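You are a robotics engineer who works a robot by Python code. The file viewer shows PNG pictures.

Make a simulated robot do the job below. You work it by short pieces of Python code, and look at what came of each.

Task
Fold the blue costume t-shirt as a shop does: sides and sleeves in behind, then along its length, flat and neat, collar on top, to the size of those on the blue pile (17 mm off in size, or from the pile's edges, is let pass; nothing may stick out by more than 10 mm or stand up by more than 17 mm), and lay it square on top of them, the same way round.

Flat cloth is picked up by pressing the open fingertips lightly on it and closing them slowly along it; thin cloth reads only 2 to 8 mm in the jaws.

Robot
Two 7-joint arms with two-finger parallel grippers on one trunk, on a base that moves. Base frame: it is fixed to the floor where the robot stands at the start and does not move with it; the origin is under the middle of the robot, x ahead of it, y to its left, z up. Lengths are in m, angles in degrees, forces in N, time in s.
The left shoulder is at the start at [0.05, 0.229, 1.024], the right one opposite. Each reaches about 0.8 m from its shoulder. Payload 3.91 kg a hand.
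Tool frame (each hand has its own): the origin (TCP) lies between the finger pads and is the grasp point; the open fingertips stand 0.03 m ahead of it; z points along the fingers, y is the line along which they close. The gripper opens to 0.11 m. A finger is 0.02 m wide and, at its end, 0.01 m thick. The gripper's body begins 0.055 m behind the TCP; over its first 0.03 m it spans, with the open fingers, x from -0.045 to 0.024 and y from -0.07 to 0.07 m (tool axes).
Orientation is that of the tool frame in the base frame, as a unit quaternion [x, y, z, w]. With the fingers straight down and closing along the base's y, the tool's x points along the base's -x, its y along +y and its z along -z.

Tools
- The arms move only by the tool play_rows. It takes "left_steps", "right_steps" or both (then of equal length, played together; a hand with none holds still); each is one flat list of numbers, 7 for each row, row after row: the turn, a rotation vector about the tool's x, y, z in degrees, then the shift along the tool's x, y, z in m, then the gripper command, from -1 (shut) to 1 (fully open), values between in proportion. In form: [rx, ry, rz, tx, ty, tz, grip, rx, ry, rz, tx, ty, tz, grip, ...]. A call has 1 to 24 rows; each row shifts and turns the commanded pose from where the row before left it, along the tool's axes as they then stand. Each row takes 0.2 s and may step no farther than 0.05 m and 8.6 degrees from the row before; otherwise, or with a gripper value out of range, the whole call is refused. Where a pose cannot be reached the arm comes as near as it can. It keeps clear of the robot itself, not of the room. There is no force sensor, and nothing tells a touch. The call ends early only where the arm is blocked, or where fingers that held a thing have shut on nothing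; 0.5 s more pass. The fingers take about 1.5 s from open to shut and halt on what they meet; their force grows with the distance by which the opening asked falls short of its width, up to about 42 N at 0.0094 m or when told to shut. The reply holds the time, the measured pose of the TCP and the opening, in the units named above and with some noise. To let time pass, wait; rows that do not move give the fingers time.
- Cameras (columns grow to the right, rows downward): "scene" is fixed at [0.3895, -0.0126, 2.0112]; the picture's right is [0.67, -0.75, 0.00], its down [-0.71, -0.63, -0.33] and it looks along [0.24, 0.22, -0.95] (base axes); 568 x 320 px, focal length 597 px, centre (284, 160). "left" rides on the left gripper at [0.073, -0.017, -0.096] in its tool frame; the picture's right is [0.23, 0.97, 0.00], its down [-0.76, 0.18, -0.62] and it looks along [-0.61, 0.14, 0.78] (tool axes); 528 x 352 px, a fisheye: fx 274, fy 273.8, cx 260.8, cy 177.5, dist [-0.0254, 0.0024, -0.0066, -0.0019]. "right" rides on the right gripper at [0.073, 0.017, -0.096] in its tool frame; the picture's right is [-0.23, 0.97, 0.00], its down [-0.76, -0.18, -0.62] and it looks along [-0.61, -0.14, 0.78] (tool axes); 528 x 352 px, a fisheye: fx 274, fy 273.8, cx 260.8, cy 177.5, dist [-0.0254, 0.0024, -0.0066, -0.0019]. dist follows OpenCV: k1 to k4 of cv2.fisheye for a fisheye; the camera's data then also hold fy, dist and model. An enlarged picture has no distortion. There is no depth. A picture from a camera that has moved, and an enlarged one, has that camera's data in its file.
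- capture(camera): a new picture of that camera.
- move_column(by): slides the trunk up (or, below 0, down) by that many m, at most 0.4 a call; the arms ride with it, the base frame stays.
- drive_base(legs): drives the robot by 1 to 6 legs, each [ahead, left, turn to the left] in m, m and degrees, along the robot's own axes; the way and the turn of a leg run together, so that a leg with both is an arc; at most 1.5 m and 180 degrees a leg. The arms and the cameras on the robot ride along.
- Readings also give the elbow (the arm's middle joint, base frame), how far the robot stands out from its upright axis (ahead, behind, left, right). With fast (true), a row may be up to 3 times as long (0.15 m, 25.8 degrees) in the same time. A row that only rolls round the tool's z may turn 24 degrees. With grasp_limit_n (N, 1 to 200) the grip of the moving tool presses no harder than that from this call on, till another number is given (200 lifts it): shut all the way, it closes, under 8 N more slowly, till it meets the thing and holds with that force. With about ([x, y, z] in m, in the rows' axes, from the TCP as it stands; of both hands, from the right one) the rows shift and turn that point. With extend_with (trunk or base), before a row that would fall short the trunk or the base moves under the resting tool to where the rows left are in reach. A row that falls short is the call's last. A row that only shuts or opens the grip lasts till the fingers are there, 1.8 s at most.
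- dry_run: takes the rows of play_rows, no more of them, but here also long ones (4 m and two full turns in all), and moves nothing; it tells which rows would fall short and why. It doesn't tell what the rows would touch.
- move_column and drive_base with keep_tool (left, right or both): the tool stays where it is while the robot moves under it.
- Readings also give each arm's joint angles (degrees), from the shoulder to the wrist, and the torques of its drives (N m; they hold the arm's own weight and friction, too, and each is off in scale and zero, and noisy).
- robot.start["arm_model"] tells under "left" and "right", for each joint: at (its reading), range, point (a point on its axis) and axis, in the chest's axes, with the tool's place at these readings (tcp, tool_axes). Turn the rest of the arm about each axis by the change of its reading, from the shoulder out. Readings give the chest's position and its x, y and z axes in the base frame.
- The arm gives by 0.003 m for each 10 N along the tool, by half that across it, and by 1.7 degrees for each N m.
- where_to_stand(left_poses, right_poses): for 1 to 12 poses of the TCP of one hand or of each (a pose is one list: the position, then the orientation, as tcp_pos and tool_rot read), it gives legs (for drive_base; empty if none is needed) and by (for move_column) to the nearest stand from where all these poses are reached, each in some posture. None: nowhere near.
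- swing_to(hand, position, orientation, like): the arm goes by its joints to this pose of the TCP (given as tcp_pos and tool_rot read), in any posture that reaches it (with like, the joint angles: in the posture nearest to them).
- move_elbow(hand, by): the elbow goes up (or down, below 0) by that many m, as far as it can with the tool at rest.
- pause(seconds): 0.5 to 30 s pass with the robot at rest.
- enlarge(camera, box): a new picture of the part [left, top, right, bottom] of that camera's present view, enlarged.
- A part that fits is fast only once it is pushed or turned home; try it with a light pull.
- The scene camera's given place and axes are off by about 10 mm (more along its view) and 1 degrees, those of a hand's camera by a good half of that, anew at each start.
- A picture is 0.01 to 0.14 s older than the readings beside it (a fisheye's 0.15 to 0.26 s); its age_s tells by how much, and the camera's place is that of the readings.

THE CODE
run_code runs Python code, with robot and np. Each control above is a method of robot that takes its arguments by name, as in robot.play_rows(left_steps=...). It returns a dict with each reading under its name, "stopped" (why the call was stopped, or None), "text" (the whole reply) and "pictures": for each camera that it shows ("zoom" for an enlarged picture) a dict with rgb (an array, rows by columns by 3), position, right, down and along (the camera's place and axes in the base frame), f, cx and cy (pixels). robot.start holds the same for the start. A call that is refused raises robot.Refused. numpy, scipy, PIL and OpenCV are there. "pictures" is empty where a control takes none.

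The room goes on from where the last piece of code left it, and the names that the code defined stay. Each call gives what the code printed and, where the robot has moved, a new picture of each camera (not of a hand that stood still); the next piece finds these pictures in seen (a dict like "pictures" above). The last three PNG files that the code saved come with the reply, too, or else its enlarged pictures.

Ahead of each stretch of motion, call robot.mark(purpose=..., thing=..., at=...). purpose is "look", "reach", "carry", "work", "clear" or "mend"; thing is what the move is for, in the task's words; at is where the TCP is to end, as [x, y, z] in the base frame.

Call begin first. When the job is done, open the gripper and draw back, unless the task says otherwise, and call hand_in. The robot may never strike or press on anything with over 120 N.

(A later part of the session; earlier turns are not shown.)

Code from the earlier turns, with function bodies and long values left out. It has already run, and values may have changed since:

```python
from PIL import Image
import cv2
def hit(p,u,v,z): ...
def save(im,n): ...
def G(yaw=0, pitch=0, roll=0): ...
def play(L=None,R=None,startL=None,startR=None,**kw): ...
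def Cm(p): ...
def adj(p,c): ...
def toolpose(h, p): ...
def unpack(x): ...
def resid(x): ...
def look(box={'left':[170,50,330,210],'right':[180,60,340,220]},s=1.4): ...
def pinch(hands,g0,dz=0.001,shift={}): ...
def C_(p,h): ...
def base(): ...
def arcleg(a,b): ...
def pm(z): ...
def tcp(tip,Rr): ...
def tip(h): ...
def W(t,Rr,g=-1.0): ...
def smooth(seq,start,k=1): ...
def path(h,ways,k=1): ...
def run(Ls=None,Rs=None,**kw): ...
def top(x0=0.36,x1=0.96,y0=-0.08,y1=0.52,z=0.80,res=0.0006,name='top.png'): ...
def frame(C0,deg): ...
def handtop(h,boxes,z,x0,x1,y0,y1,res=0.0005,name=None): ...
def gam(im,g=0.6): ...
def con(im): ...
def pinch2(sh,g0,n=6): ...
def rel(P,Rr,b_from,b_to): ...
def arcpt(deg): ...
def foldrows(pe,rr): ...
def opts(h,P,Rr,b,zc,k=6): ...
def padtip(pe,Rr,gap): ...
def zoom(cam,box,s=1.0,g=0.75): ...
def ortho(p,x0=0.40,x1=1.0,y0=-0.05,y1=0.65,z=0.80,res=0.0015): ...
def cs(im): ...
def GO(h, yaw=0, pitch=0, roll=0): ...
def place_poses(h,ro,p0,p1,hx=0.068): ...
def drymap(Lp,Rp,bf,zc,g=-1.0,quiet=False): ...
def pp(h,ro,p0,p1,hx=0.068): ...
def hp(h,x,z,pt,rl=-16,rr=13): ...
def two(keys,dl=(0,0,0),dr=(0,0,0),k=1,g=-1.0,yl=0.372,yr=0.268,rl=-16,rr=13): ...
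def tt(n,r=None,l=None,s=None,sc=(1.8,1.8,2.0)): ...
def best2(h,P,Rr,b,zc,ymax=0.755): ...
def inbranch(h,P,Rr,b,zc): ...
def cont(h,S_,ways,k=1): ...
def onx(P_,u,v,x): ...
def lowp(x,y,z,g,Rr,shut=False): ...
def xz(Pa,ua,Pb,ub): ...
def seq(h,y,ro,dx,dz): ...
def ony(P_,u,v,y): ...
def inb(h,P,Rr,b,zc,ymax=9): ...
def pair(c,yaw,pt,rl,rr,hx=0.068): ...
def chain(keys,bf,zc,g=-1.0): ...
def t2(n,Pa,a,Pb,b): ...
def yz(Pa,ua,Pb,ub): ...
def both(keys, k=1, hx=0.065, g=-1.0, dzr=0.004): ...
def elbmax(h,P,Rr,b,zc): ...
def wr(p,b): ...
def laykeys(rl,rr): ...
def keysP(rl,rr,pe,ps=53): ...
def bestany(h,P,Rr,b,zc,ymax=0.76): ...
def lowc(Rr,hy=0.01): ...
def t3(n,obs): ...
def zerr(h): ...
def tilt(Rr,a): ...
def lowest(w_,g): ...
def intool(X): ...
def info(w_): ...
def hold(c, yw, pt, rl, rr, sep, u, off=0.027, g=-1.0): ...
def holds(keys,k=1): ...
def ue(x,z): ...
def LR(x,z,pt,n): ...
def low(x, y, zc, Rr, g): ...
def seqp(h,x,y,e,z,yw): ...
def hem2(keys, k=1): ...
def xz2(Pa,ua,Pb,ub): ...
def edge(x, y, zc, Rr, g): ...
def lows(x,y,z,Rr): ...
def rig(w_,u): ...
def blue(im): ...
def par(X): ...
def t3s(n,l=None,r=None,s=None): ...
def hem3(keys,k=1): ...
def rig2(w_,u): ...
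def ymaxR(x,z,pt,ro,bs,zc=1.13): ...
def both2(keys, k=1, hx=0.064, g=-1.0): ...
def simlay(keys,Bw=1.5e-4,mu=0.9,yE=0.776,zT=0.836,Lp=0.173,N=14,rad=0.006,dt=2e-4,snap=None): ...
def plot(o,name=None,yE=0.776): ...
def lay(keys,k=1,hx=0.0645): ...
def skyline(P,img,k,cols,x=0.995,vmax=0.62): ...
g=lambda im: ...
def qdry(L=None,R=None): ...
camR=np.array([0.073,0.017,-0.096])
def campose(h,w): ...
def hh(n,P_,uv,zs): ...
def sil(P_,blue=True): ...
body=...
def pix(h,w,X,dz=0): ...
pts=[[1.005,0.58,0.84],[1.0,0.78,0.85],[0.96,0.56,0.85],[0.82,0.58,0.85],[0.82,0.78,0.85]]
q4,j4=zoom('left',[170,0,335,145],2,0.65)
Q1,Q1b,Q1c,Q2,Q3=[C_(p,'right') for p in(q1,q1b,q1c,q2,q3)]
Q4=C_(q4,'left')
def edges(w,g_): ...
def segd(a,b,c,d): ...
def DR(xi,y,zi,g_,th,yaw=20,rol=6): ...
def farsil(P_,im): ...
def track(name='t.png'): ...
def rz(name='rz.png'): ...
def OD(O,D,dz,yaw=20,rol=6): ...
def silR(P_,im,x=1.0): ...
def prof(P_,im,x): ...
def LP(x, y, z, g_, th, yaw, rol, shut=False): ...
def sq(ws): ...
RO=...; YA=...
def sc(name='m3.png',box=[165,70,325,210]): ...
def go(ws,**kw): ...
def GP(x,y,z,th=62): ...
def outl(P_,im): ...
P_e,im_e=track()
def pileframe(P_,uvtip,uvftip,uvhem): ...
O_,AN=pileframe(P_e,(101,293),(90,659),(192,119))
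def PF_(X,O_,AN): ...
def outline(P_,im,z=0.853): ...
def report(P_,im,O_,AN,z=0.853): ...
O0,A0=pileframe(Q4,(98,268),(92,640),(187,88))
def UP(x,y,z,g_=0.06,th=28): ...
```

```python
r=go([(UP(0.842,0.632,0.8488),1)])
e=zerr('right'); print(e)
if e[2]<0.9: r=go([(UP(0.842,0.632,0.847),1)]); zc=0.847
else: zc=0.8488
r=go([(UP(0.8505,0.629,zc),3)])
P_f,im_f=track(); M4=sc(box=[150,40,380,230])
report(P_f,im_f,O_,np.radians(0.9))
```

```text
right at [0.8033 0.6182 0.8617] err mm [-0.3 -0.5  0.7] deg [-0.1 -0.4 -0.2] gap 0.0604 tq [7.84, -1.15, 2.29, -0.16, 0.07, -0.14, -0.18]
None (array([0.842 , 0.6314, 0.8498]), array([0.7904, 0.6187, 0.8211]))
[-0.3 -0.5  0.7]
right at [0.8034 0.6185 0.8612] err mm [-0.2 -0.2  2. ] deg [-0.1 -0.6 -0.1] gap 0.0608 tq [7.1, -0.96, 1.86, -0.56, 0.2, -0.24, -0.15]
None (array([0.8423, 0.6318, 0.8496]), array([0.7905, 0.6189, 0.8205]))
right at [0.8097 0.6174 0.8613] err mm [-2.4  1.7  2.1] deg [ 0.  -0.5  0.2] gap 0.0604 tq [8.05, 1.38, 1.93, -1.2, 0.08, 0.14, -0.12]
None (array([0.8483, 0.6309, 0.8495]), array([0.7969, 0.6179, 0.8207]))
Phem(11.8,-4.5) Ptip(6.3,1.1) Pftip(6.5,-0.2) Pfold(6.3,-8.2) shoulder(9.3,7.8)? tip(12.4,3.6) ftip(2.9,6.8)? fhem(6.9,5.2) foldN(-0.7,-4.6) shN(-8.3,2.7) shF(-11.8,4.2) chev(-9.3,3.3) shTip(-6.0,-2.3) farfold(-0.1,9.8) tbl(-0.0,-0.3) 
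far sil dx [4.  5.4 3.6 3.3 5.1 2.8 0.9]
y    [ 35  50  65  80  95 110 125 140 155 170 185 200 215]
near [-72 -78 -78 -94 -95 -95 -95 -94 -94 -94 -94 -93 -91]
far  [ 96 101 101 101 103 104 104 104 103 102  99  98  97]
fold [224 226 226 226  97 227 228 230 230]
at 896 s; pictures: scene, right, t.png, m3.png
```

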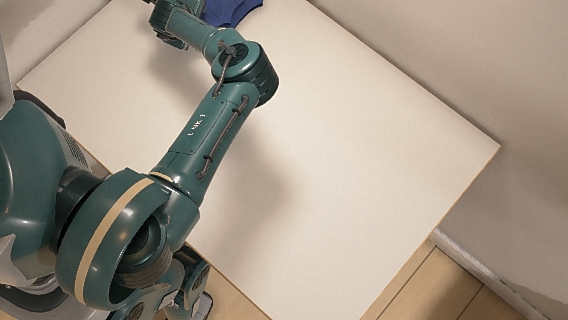

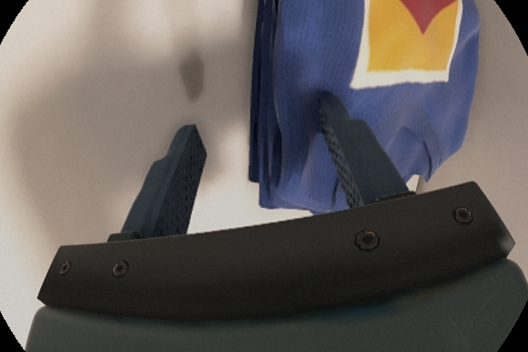

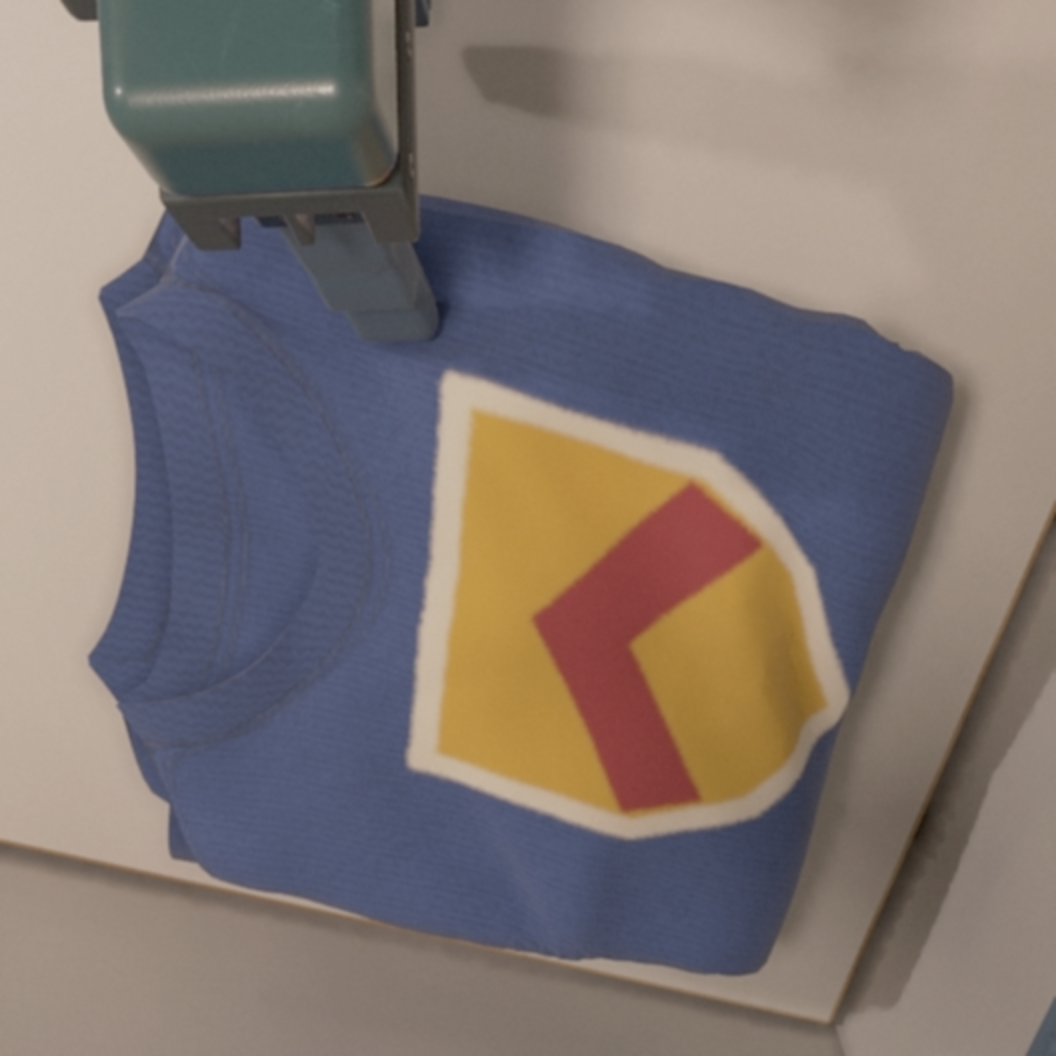

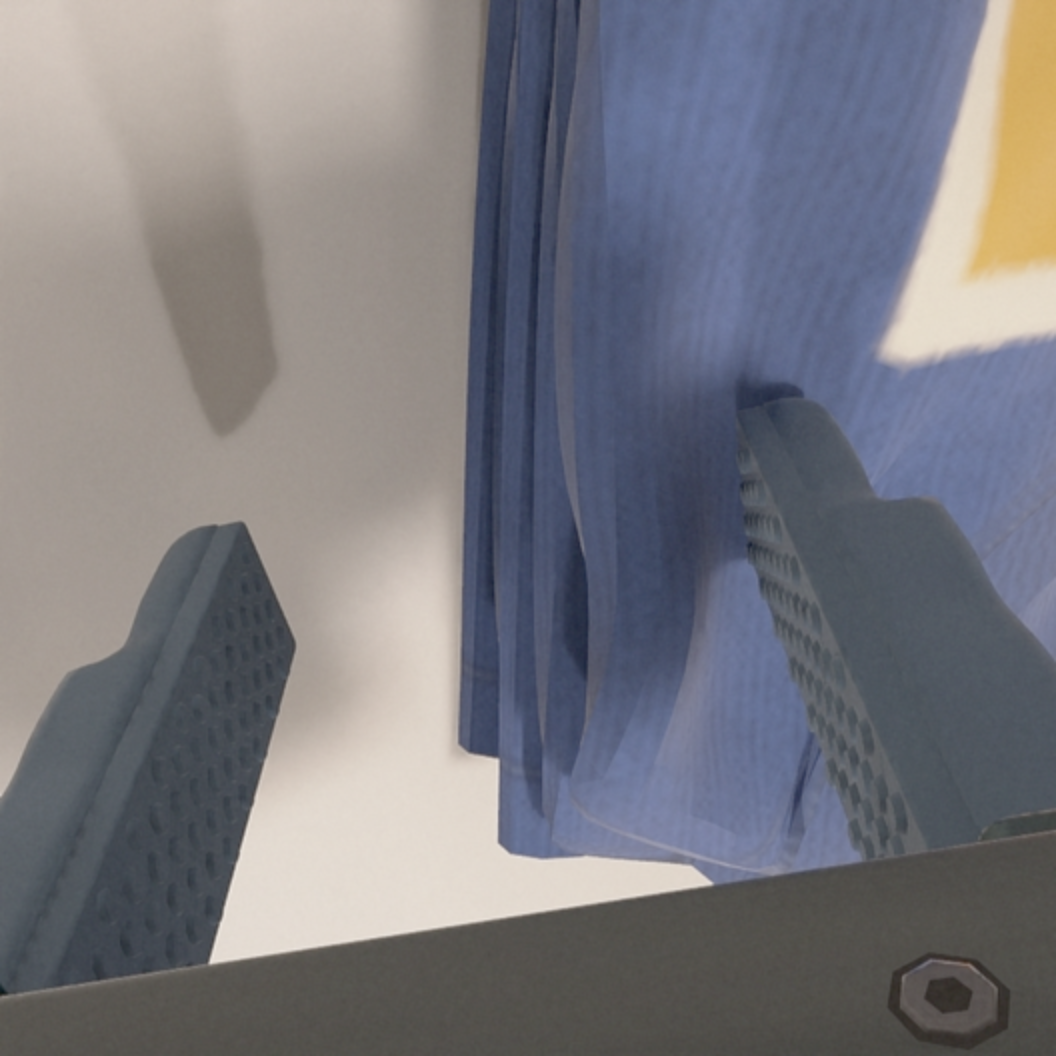

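```python
ws=[(UP(0.8535,0.628,0.847),1),(UP(0.852,0.629,0.858),1),(UP(0.851,0.625,0.89),1),(W([0.87,0.55,0.96],G(40,32,6),1.0),4),(W([0.95,0.50,0.97],G(76,38,6),1.0),5)]
Rs=sq(ws); ok,tx=qdry(None,Rs); print(ok,tx[:200])
LC=[(np.array([0.86,0.67,1.16]),np.array([0.86,0.66,1.45]),0.07),(np.array([0.788,0.653,1.26]),np.array([0.79,0.653,1.30]),0.035),(np.array([0.584,0.722,1.264]),np.array([0.86,0.66,1.42]),0.06)]
print(min(min(segd(p-0.03*R_.apply([0,0,1]),p-0.28*R_.apply([0,0,1]),a,b)-r-0.065 for a,b,r in LC) for p,R_,_ in Rs))
print([pix('right',Rs[-1],X) for X in pts], campose('right',Rs[-1])[0].round(3), (body@Rs[-1][1].as_matrix().T+Rs[-1][0])[:,0].max())
if ok:
    robot.mark(purpose='clear',thing='blue costume t-shirt',at=list(map(float,Rs[-1][0])))
    r=run(None,Rs); print(r['stopped'])
    P_g,im_g=track(); report(P_g,im_g,O_,np.radians(0.9))
    u1,v1=zoom('right',[150,0,440,170],2,0.65); save(v1,'u1.png'); U1=C_(u1,'right')
```

```text
True every row is in reach
0.05109477937978585
[(264, 110), (363, 34), (237, 86), (185, -48), (319, -82)] [0.876 0.448 1.085] 1.0034995831043385
right at [0.9475 0.4811 0.9937] err mm [-1.1 -0.3  0.2] deg [ 0.2  0.2 -0. ] gap 0.1094 tq [11.39, 1.0, 2.73, 0.16, 0.63, -0.29, -0.11]
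None
Phem(6.2,1.4) Ptip(5.9,0.9) Pftip(6.1,-0.4) Pfold(5.7,-8.5) shoulder(-1.7,-3.2)? tip(12.2,3.4) ftip(4.0,7.0)? fhem(6.4,4.6) foldN(-1.3,-5.0) shN(-8.4,1.6) shF(-11.7,4.3) chev(-9.3,3.0) shTip(-6.3,-2.5) farfold(-0.3,9.6) tbl(-0.6,0.2) 
far sil dx [3.7 5.5 3.4 2.6 4.4 2.6 0.7]
y    [ 35  50  65  80  95 110 125 140 155 170 185 200 215]
near [-94 -94 -94 -96 -96 -96 -96 -95 -95 -95 -95 -94 -92]
far  [ 95 101 101 101 103 104 104 104 103 102  99  97  97]
fold [224 226 226 226  96 226 228 230 230]
at 899 s; pictures: scene, right, t.png, u1.png
```

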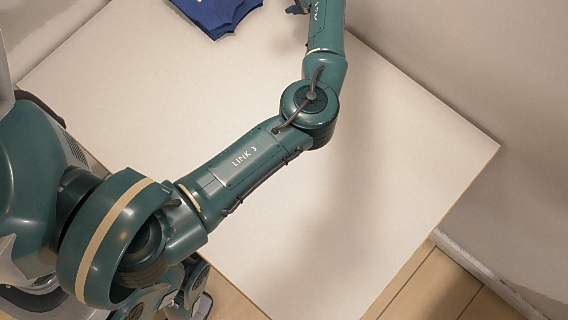

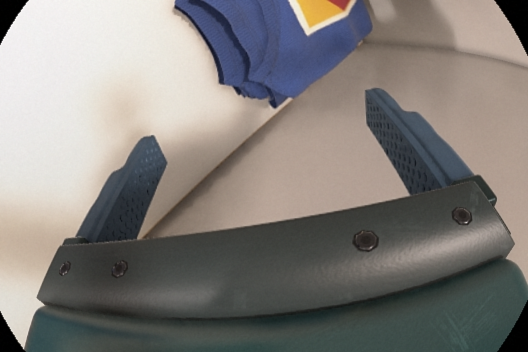

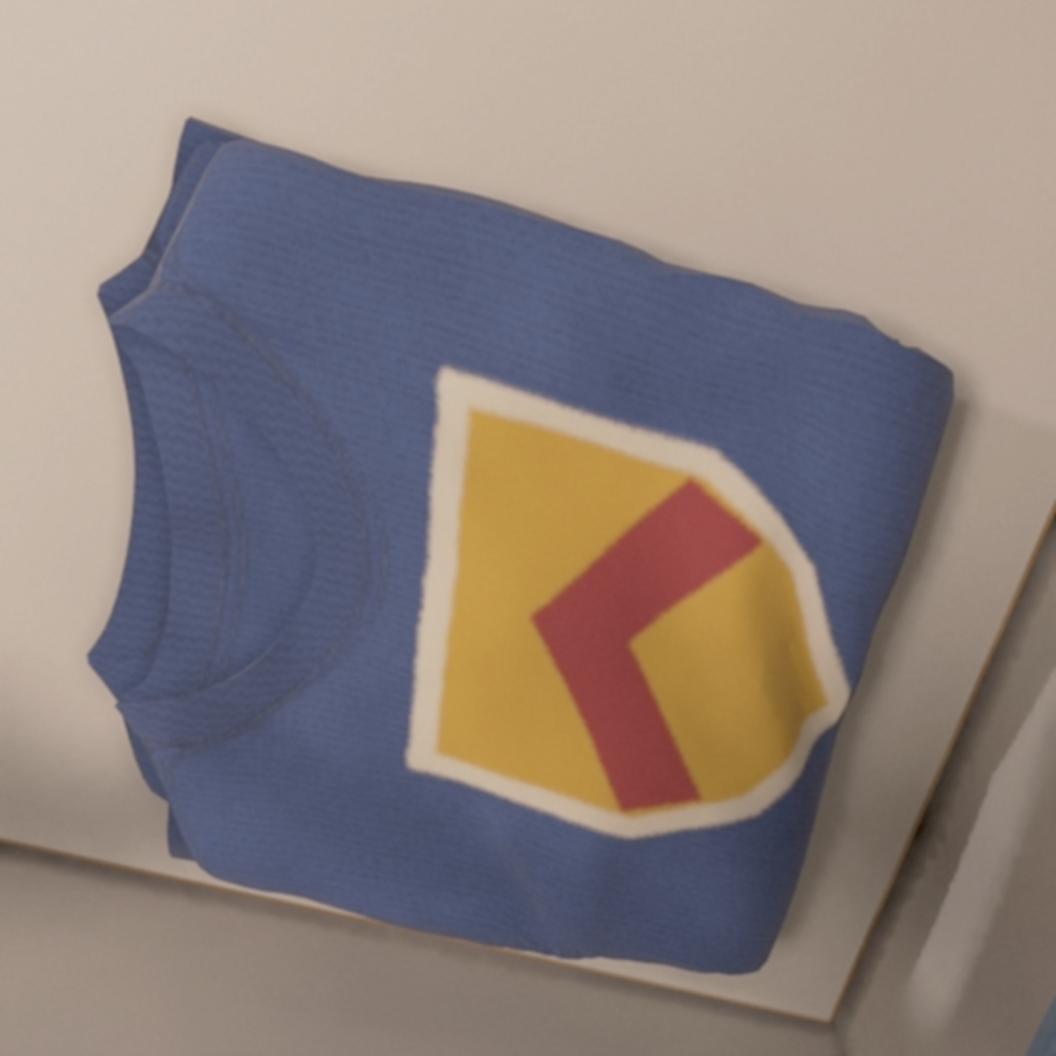

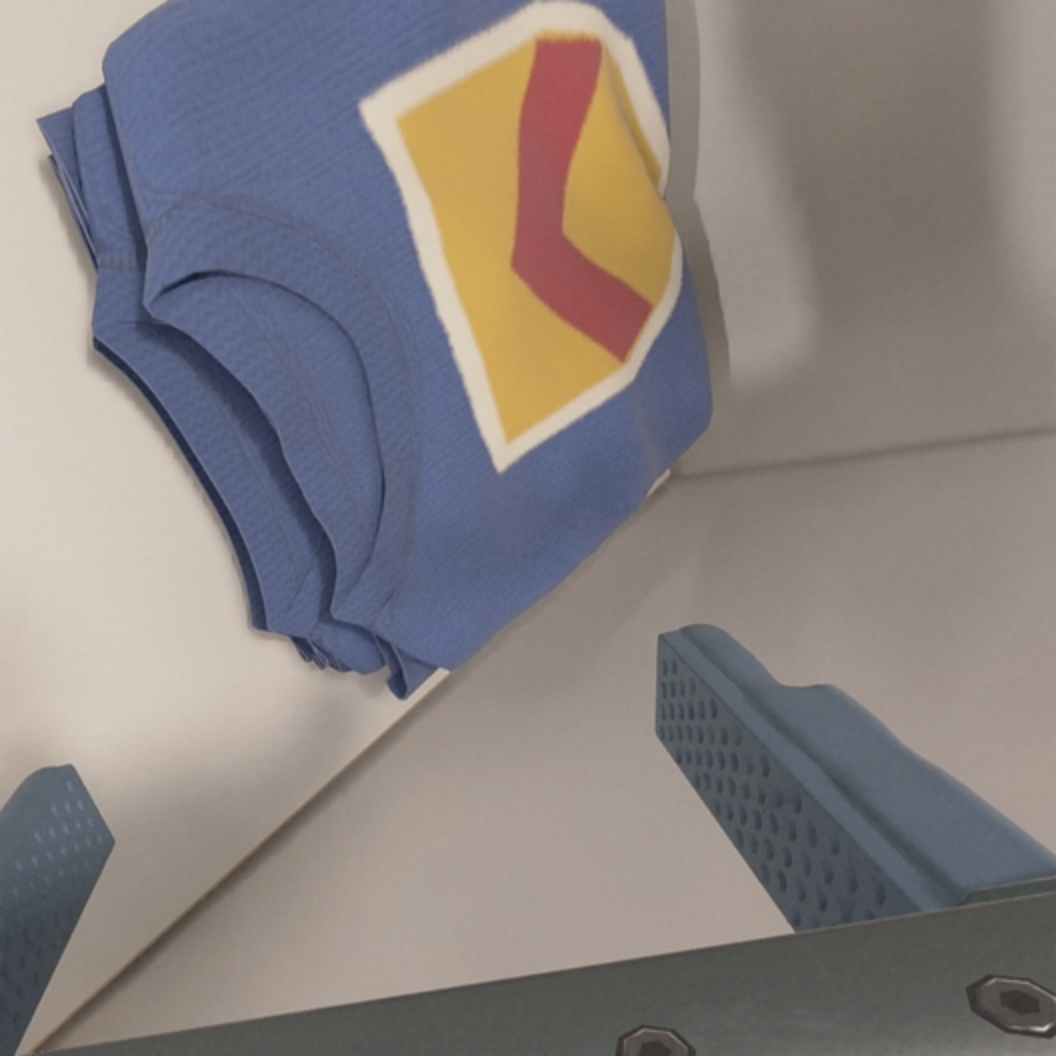

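```python
u2,v2=zoom('right',[200,30,330,150],2,0.65); save(v2,'u2.png'); U2=C_(u2,'right')
u3,v3=zoom('right',[270,0,400,110],2,0.65); save(v3,'u3.png'); U3=C_(u3,'right')
for t,R_ in [([0.975,0.52,1.15],(80,38,4)),([0.975,0.51,1.14],(80,38,4)),([0.97,0.50,1.15],(80,38,4))]:
    w=W(t,G(*R_),1.0); Rs=path('right',[(w,5)],1); ok,tx=qdry(None,Rs)
    cl=min(min(segd(p+0.0*R2.apply([0,0,1]),p-0.28*R2.apply([0,0,1]),a,b)-r-0.065 for a,b,r in LC) for p,R2,_ in Rs)
    print(t,ok,round(cl,3),campose('right',w)[0].round(3),[pix('right',w,X) for X in pts[:3]],(body@w[1].as_matrix().T+w[0])[:,0].max().round(3))
```

```text
[0.975, 0.52, 1.15] True 0.068 [0.9   0.465 1.264] [(181, 90), (273, 34), (159, 73)] 1.026
[0.975, 0.51, 1.14] True 0.077 [0.9   0.455 1.254] [(188, 87), (280, 32), (166, 69)] 1.026
[0.97, 0.5, 1.15] True 0.082 [0.895 0.445 1.264] [(193, 86), (281, 32), (171, 69)] 1.021
at 899 s; pictures: scene, u2.png, u3.png
```

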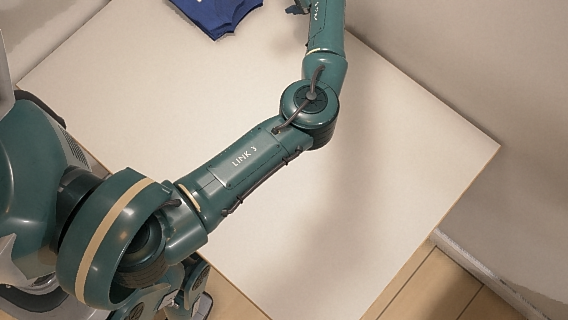

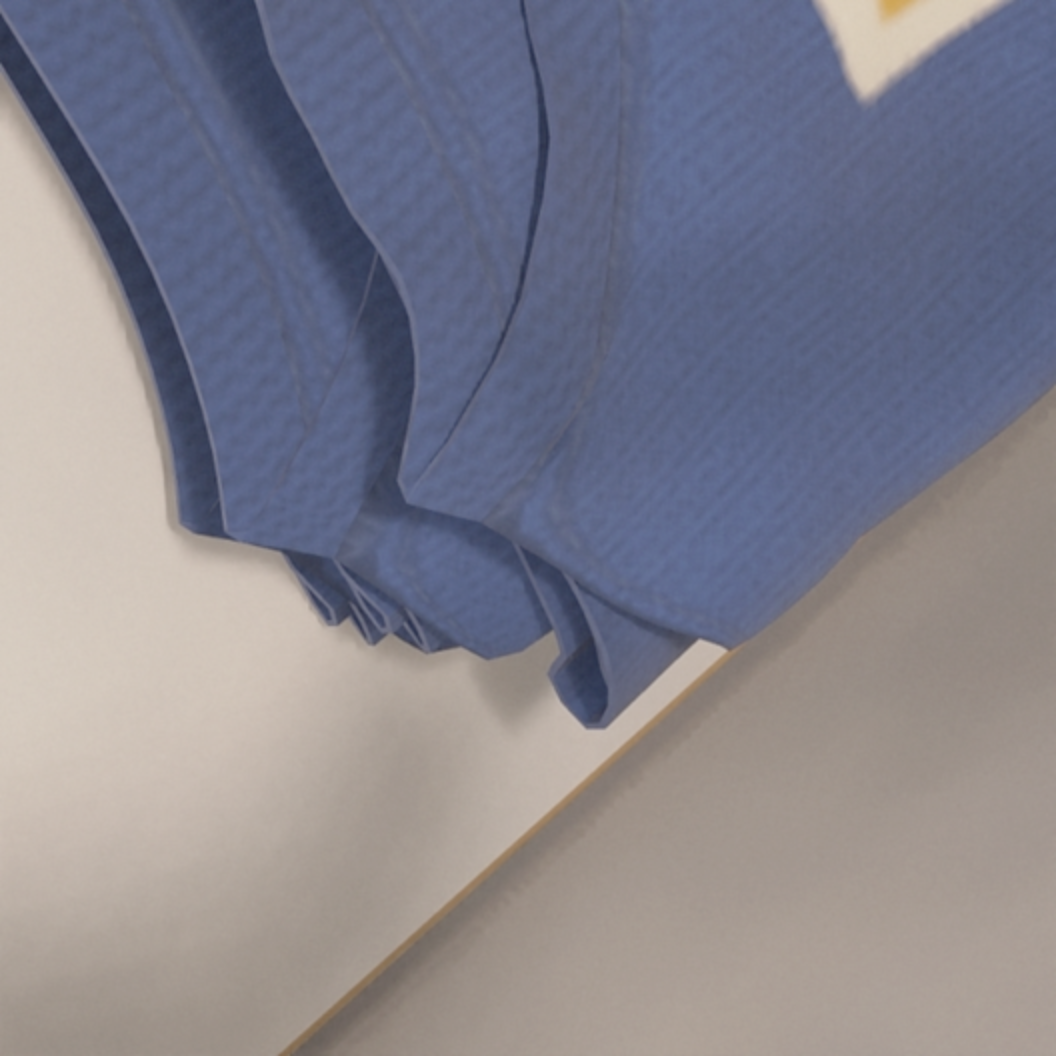

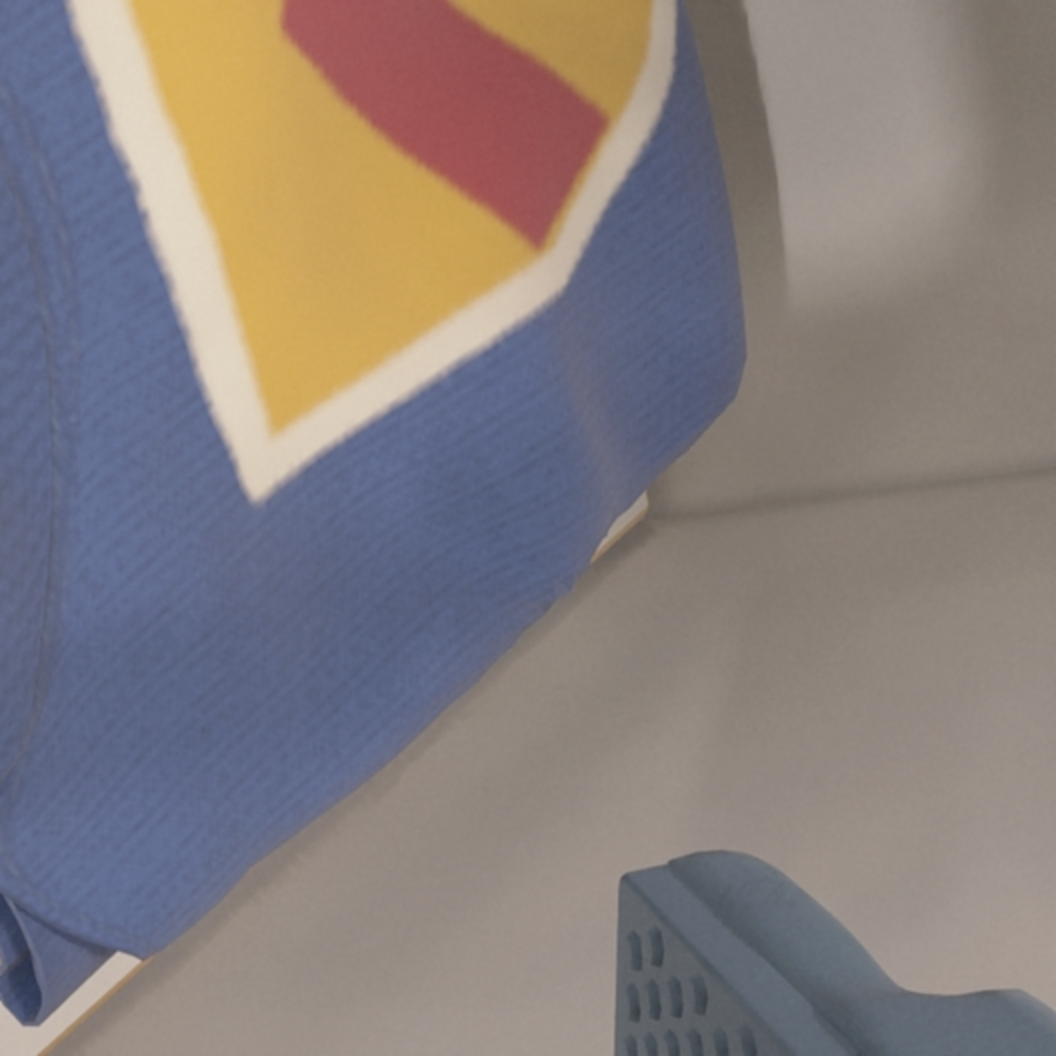

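```python
w=W([0.975,0.515,1.15],G(80,38,4),1.0); Rs=path('right',[(w,5)],1)
robot.mark(purpose='clear',thing='blue costume t-shirt',at=list(map(float,w[0])))
r=run(None,Rs); print(r['stopped'])
u4,v4=zoom('right',[120,10,230,120],2,0.65); save(v4,'u4.png'); U4=C_(u4,'right')
u5,v5=zoom('right',[195,0,305,110],2,0.65); save(v5,'u5.png'); U5=C_(u5,'right')
P_g,im_g=track()
```

```text
right at [0.9733 0.4963 1.1736] err mm [-0.6 -0.2  0. ] deg [-0.  -0.1 -0.2] gap 0.1094 tq [11.42, 0.65, 1.34, 0.45, 0.83, -0.33, -0.14]
None
Phem(6.7,0.9) Ptip(6.5,0.4) Pftip(6.5,-0.9) Pfold(6.2,-9.5) shoulder(-1.2,-3.6)? tip(12.3,2.9) ftip(4.3,6.7)? fhem(6.7,4.3) foldN(-0.7,-5.4) shN(-7.9,1.1) shF(-11.3,3.7) chev(-8.9,2.5) shTip(-5.9,-3.0) farfold(0.2,9.1) tbl(0.1,-0.8) 
far sil dx [4.4 5.8 4.1 3.4 4.8 2.9 1.1]
at 900 s; pictures: scene, right, u4.png, u5.png, t.png
```

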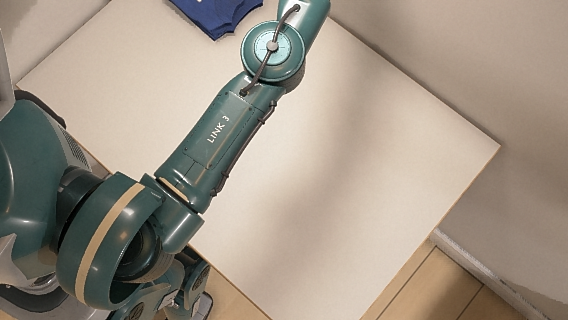

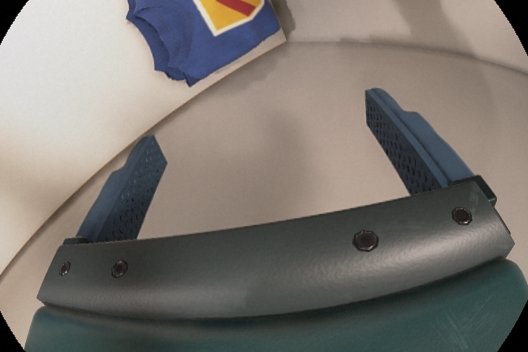

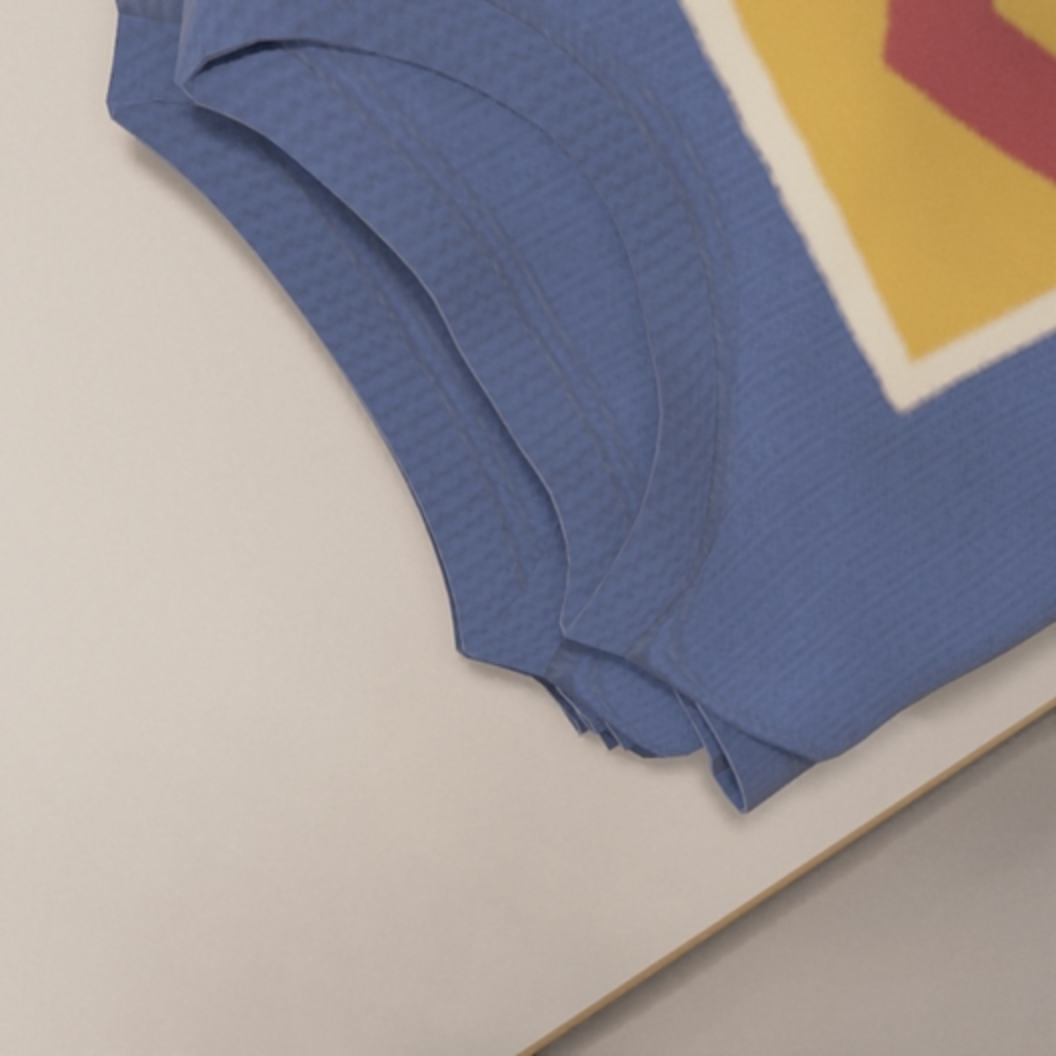

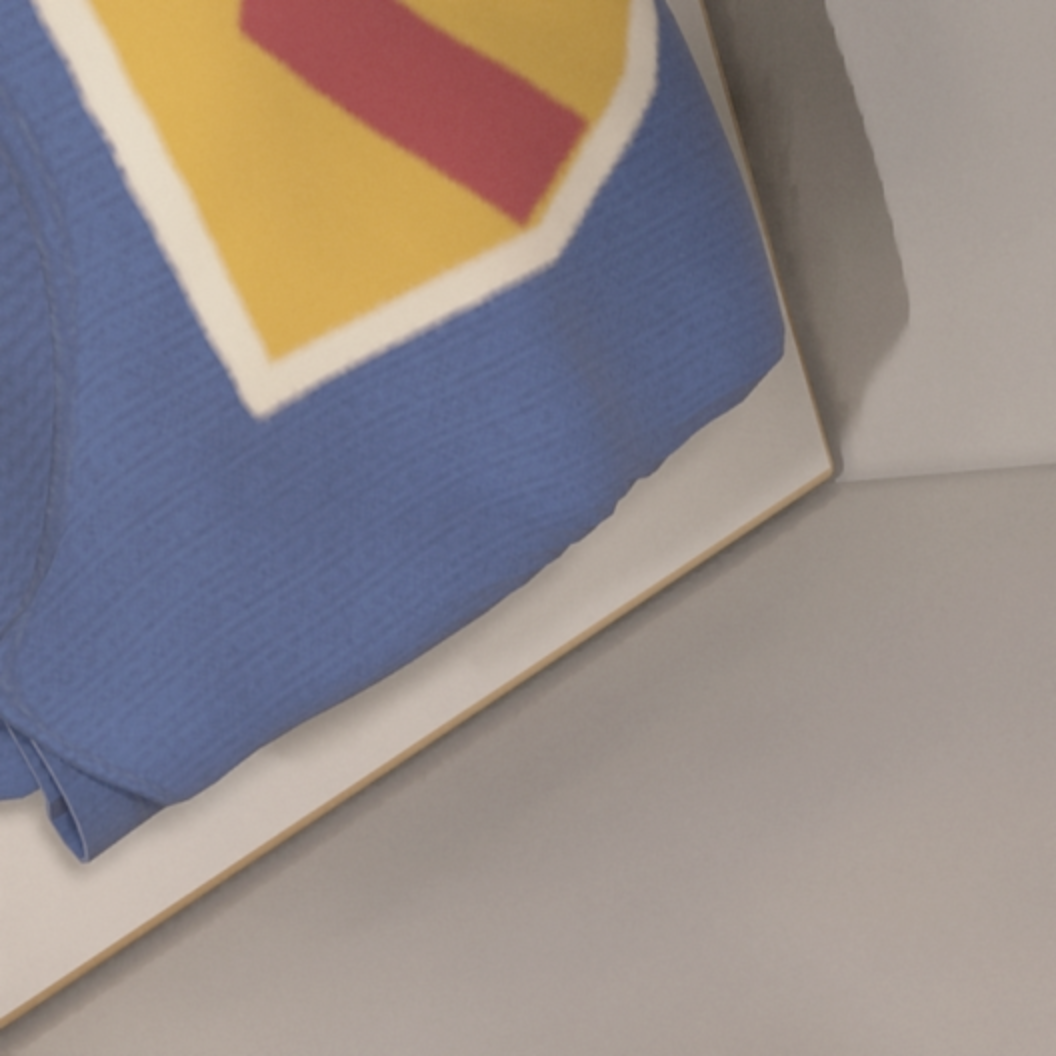

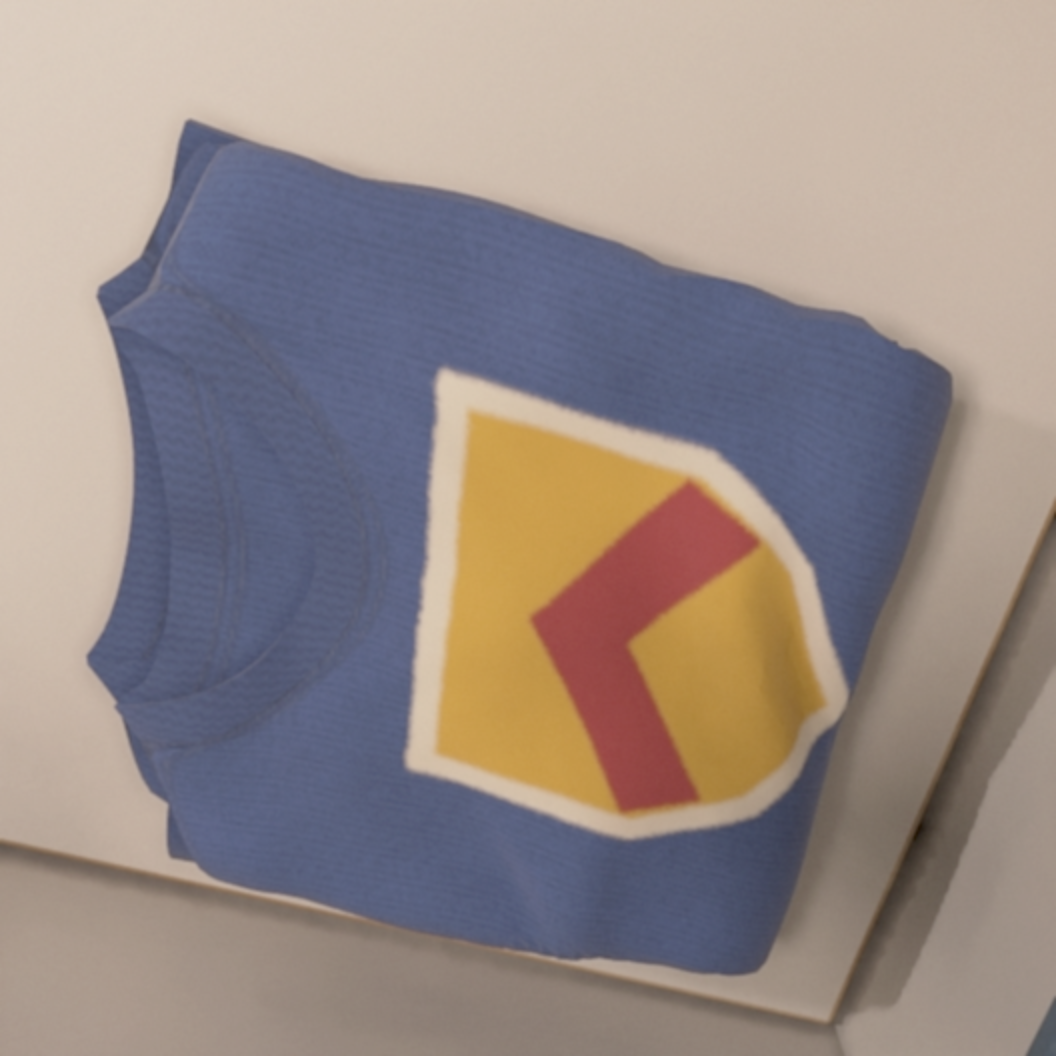

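```python
Ta=t3('pile near tip',[(P_g,(98,294),2),(U4,(110,116),2),(U1,(94,337),2)])
Tb=t3('pile far tip',[(P_g,(87,660),2),(U4,(461,651),2),(U2,(227,533),2)])
t3('table corner',[(P_g,(833,1023),2),(U5,(833,472),2),(U3,(648,512),2)])
O2=(Ta[:2]+Tb[:2])/2; AN2=np.arctan2(*(Tb-Ta)[1::-1]); print(O2,np.degrees(AN2))
def tp(n,obs):
    X=t3(n,obs); print('    pile frame',PF_(X,O2,np.radians(0.9)).round(1),'z',round(X[2],4)); return X
tp('near tip',[(P_g,(111,321),2),(U4,(178,83),2),(U1,(144,304),2)])
tp('far tip',[(P_g,(116,706),2),(U4,(562,630),2),(U2,(400,485),2)])
tp('far hem',[(P_g,(170,857),2),(U4,(746,812),2),(U2,(600,728),2)])
tp('far shoulder',[(U4,(822,760),2),(U2,(732,648),2)])
tp('pile far shoulder',[(U4,(660,757),2),(U2,(490,659),2)])
tp('pile near hem',[(P_g,(187,120),2),(U1,(37,120),2)])
tp('shield far',[(P_g,(436,753),2),(U5,(273,362),2),(U3,(273,437),2)])
tp('shield near',[(P_g,(468,411),2),(U1,(397,122),2)])
tp('chev tip',[(P_g,(530,619),2),(U5,(241,33),2),(U3,(282,33),2)])
tp('chev far',[(P_g,(622,813),2),(U5,(525,226),2),(U3,(541,250),2)])
tp('chev far2',[(P_g,(700,800),2),(U5,(588,125),2),(U3,(610,120),2)])
tp('chev near',[(P_g,(690,481),2),(U1,(538,40),2)])
tp('chev near2',[(P_g,(760,543),2),(U1,(601,43),2)])
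tp('chev in',[(P_g,(627,642),2),(U1,(563,232),2)])
def farprof(P_,im,z,side):
    Q=PF_(outline(P_,im,z),O2,np.radians(0.9)); ys_=np.arange(35,226,15)
    return np.array([Q[abs(Q[:,1]-y)<2,0].max() if (abs(Q[:,1]-y)<2).any() else 0 for y in ys_]).round(1)
print(np.arange(35,226,15))
for z in (0.842,0.848,0.854,0.86):
    print(z); print(' U5',farprof(U5,v5,z,1)); print(' U3',farprof(U3,v3,z,1)); print(' L ',farprof(P_g,im_g,z,1))
```

```text
pile near tip [0.8666 0.5536 0.8254] [array([0.3, 0.6]), array([-0.4,  1.4]), array([-0.3, -1.1])]
pile far tip [0.9647 0.5558 0.8288] [array([-0.5,  0.1]), array([ 1.8, -0.9]), array([-2.3,  0.7])]
table corner [1.0468 0.8402 0.7998] [array([ 0.2, -1. ]), array([ 0.4, -6. ]), array([-0.1,  7.7])]
[0.91565563 0.55467089] 1.287872679733836
near tip [0.8678 0.562  0.8477] [array([0.2, 0.5]), array([-1.2, -0.9]), array([0.2, 0.3])]
    pile frame [-47.7   8.1] z 0.8477
far tip [0.9666 0.5703 0.8528] [array([ 0. , -0.3]), array([ 0. , -2.3]), array([-0. ,  4.1])]
    pile frame [51.2 14.8] z 0.8528
far hem [1.0178 0.5884 0.843 ] [array([0.1, 1. ]), array([-0.2, -2.7]), array([-1.6,  2.6])]
    pile frame [102.6  32.1] z 0.843
far shoulder [1.0134 0.6051 0.8587] [array([ 0.3, -2.1]), array([-0.7,  3.2])]
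    pile frame [98.5 48.9] z 0.8587
pile far shoulder [0.9995 0.5784 0.8396] [array([ 0.3, -2.1]), array([-0.7,  3.3])]
    pile frame [84.2 22.4] z 0.8396
pile near hem [0.8225 0.5718 0.8205] [array([-0.4, -1.1]), array([0.8, 0.9])]
    pile frame [-92.9  18.6] z 0.8205
shield far [0.9547 0.6651 0.8597] [array([0.3, 0.4]), array([-1.4, -3.9]), array([0.2, 4.3])]
    pile frame [ 40.8 109.8] z 0.8597
shield near [0.8611 0.6547 0.8621] [array([-0.1, -1.7]), array([0.9, 1.4])]
    pile frame [-53.  100.9] z 0.8621
chev tip [0.9077 0.6828 0.8646] [array([ 0.2, -0.4]), array([-1.8, -4.3]), array([1.4, 6.3])]
    pile frame [ -6.  128.2] z 0.8646
chev far [0.954  0.7228 0.8709] [array([ 0.4, -0.5]), array([-1.3, -5.2]), array([0.8, 7.3])]
    pile frame [ 41.  167.5] z 0.8709
chev far2 [0.9439 0.7442 0.8714] [array([ 0.3, -0.6]), array([-1.4, -6.5]), array([0.7, 9.1])]
    pile frame [ 31.2 189.1] z 0.8714
chev near [0.8607 0.7147 0.8665] [array([ 0. , -3.3]), array([1.5, 2.9])]
    pile frame [-52.5 160.9] z 0.8665
chev near2 [0.8691 0.7367 0.8719] [array([ 0.2, -4. ]), array([1.7, 3.4])]
    pile frame [-43.7 182.7] z 0.8719
chev in [0.9061 0.7106 0.8654] [array([ 0.1, -1.5]), array([0.6, 1.1])]
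    pile frame [ -7.1 156.1] z 0.8654
[ 35  50  65  80  95 110 125 140 155 170 185 200 215]
0.842
 U5 [103.7 103.4 104.8 104.1 105.1 106.  106.3 106.4 106.  104.7 103.6 100.9
  99.2]
 U3 [103.1 102.2 108.6 109.  108.  109.4 110.4 110.7 110.3 109.6 108.9 107.9
 103. ]
 L  [101.  106.6 106.9 107.  108.8 109.9 109.7 109.7 108.9 108.4 104.9 103.2
 103.4]
0.848
 U5 [102.1 102.1 103.2 102.5 103.7 104.5 104.7 104.7 103.9 103.  100.4  98.7
  97.6]
 U3 [ 99.4  98.6 105.3 105.2 105.  106.2 107.1 106.9 106.7 106.  105.1 101.6
  99.1]
 L  [ 97.9 103.2 103.7 103.8 105.5 106.6 106.5 106.4 105.6 105.2 101.6 100.
 100.1]
0.854
 U5 [100.5 100.8 101.4 101.1 102.2 103.  103.2 102.9 102.1 101.1  98.   96.8
  96. ]
 U3 [ 95.8  99.1 101.9 101.3 101.9 103.2 103.5 103.  102.5 101.7 100.6  96.1
  94.9]
 L  [ 94.7  99.8 100.5 100.4 102.1 103.3 103.2 103.2 102.4 101.7  98.1  96.9
  96.7]
0.86
 U5 [ 98.9  99.8  99.6  99.6 100.7 101.6 101.6 101.3 100.3  99.1  96.4  94.6
  94.2]
 U3 [92.2 97.6 98.3 97.5 98.7 99.7 99.8 99.5 98.8 98.  94.6 92.2 91.6]
 L  [ 91.4  96.6  97.3  97.2  98.8 100.   99.9  99.8  99.1  97.8  94.9  93.7
  93. ]
at 900 s; pictures: none, as the robot has not moved
```

```python
import glob,os
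fs=sorted(glob.glob('*_zoom.png')+glob.glob('**/*_zoom.png',recursive=True),key=os.path.getmtime)
print(os.getcwd(),len(fs),fs[-25:])
if fs:
    im_=Image.open(fs[-1]); print(im_.info)
```

```text
/workdir/runs/start0 1921 ['pics/463_zoom.png', 'pics/1858_zoom.png', 'pics/2464_zoom.png', 'pics/833_zoom.png', 'pics/1472_zoom.png', 'pics/1615_zoom.png', 'pics/2445_zoom.png', 'pics/294_zoom.png', 'pics/1570_zoom.png', 'pics/723_zoom.png', 'pics/2850_zoom.png', 'pics/149_zoom.png', 'pics/2873_zoom.png', 'pics/2547_zoom.png', 'pics/2329_zoom.png', 'pics/031_zoom.png', 'pics/1538_zoom.png', 'pics/2327_zoom.png', 'pics/1166_zoom.png', 'pics/1396_zoom.png', 'pics/2462_zoom.png', 'pics/2868_zoom.png', 'pics/2114_zoom.png', 'pics/2194_zoom.png', 'pics/123_zoom.png']
{}
at 900 s; pictures: none, as the robot has not moved
```

```python
fs=sorted(set(fs),key=lambda f:int(os.path.basename(f).split('_')[0]))
for f in fs[-20:]:
    im_=Image.open(f); im_.load(); print(f,im_.size,str(im_.info)[:170])
```

```text
pics/2872_zoom.png (528, 528) {}
pics/2873_zoom.png (528, 528) {}
pics/2877_zoom.png (528, 528) {}
pics/2878_zoom.png (528, 528) {}
pics/2882_zoom.png (528, 528) {}
pics/2883_zoom.png (528, 528) {}
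pics/2885_zoom.png (528, 528) {}
pics/2888_zoom.png (528, 528) {}
pics/2889_zoom.png (528, 528) {}
pics/2893_zoom.png (528, 528) {}
pics/2894_zoom.png (528, 528) {}
pics/2902_zoom.png (528, 528) {}
pics/2903_zoom.png (528, 528) {}
pics/2907_zoom.png (528, 528) {}
pics/2908_zoom.png (528, 528) {}
pics/2910_zoom.png (528, 528) {}
pics/2911_zoom.png (528, 528) {}
pics/2917_zoom.png (528, 528) {}
pics/2918_zoom.png (528, 528) {}
pics/2919_zoom.png (528, 528) {}
at 900 s; pictures: none, as the robot has not moved
```

```python
RF=G(88,35,-14)
def LS(x,y,z,R_=None): return lows(x,y,z,R_ or RF)
ws=[(LS(0.975,0.60,0.93),6),(LS(0.975,0.642,0.885),2),(LS(0.975,0.642,0.862),1),(LS(0.975,0.642,0.853),1)]
Rs=sq(ws); ok,tx=qdry(None,Rs+[LS(0.975,0.642,0.842),LS(0.975,0.63,0.842)]); print(ok,tx[:200])
print(min(min(segd(p,p-0.28*R2.apply([0,0,1]),a,b)-r-0.065 for a,b,r in LC) for p,R2,_ in Rs), min(min(segd(p+R2.apply(camR),p+R2.apply(camR),a,b)-r-0.035 for a,b,r in LC) for p,R2,_ in Rs), max((body@R2.as_matrix().T+p)[:,0].max() for p,R2,_ in Rs))
print(campose('right',Rs[-1])[0].round(3))
```

```text
False right hand would fall short: row 8, 9, 10 (row 8: joint 4 at its end (1 is at the shoulder); short by 0.027 m and 0.0 degrees; the last pose is in reach with the trunk moved by -0.1 m; with extend_wit
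0.049002464827504366 0.049559996302715875 1.0214305497558605
[0.872 0.599 0.956]
at 900 s; pictures: scene
```

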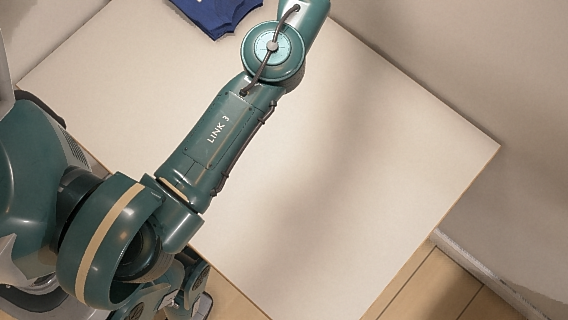

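```python
for R3 in [(88,35,-22),(80,35,-20),(88,30,-28),(70,35,-15),(88,40,-28)]:
    RF=G(*R3)
    ws=[(LS(0.975,0.60,0.93),6),(LS(0.975,0.64,0.885),2),(LS(0.975,0.64,0.862),1),(LS(0.975,0.64,0.853),1)]
    Rs=sq(ws); ok,tx=qdry(None,Rs+[LS(0.975,0.64,0.842),LS(0.975,0.628,0.842)])
    print(R3,ok,tx[28:110],round(min(min(segd(p,p-0.28*R2.apply([0,0,1]),a,b)-r-0.065 for a,b,r in LC) for p,R2,_ in Rs),3),campose('right',Rs[-1])[0].round(3))
```

```text
(88, 35, -22) False  row 10, 11 (row 10: the arm is stretched; short by 0.006 m and 0.0 degrees; anoth 0.042 [0.859 0.607 0.945]
(80, 35, -20) False  row 11 (row 11: the arm is stretched; short by 0.011 m and 0.0 degrees; another p 0.03 [0.858 0.62  0.948]
(88, 30, -28) True  0.021 [0.851 0.621 0.937]
(70, 35, -15) False  row 10, 11 (row 10: the arm is stretched; short by 0.006 m and 0.0 degrees; anoth 0.02 [0.863 0.633 0.955]
(88, 40, -28) True  0.055 [0.85  0.608 0.933]
at 900 s; pictures: scene
```

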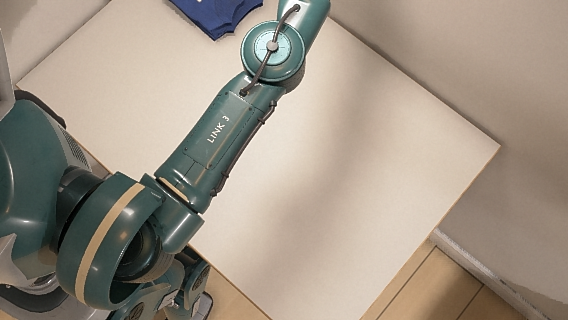

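```python
RF=G(88,40,-28)
Rs=sq([(LS(0.972,0.57,0.95),7),(LS(0.975,0.64,0.885),3)])
ok,tx=qdry(None,Rs+[LS(0.975,0.64,0.862),LS(0.975,0.64,0.842),LS(0.975,0.628,0.842)]); print(ok, max((body@R2.as_matrix().T+p)[:,0].max() for p,R2,_ in Rs))
if ok:
    robot.mark(purpose='mend',thing='blue costume t-shirt',at=list(map(float,LS(0.975,0.64,0.85)[0])))
    r=run(None,Rs); print(r['stopped'])
    pr=robot.capture(camera='right')['pictures']['right']; save(cv2.resize(g(pr['rgb']),None,fx=2,fy=2),'r.png'); PR=C_(pr,'right')
    w1,x1=zoom('right',[230,0,500,160],2,0.65); save(x1,'w1.png'); W1=C_(w1,'right'); print(W1['position'])
```

```text
True 1.018664128047102
right at [0.9605 0.6233 0.9149] err mm [ 0.2 -0.2 -0.4] deg [-0.3 -0.2 -0. ] gap 0.0 tq [10.64, -1.21, 1.89, -1.2, 0.09, -0.63, -0.19]
None
[0.86249847 0.60602315 0.96360889]
at 903 s; pictures: scene, right, r.png, w1.png
```

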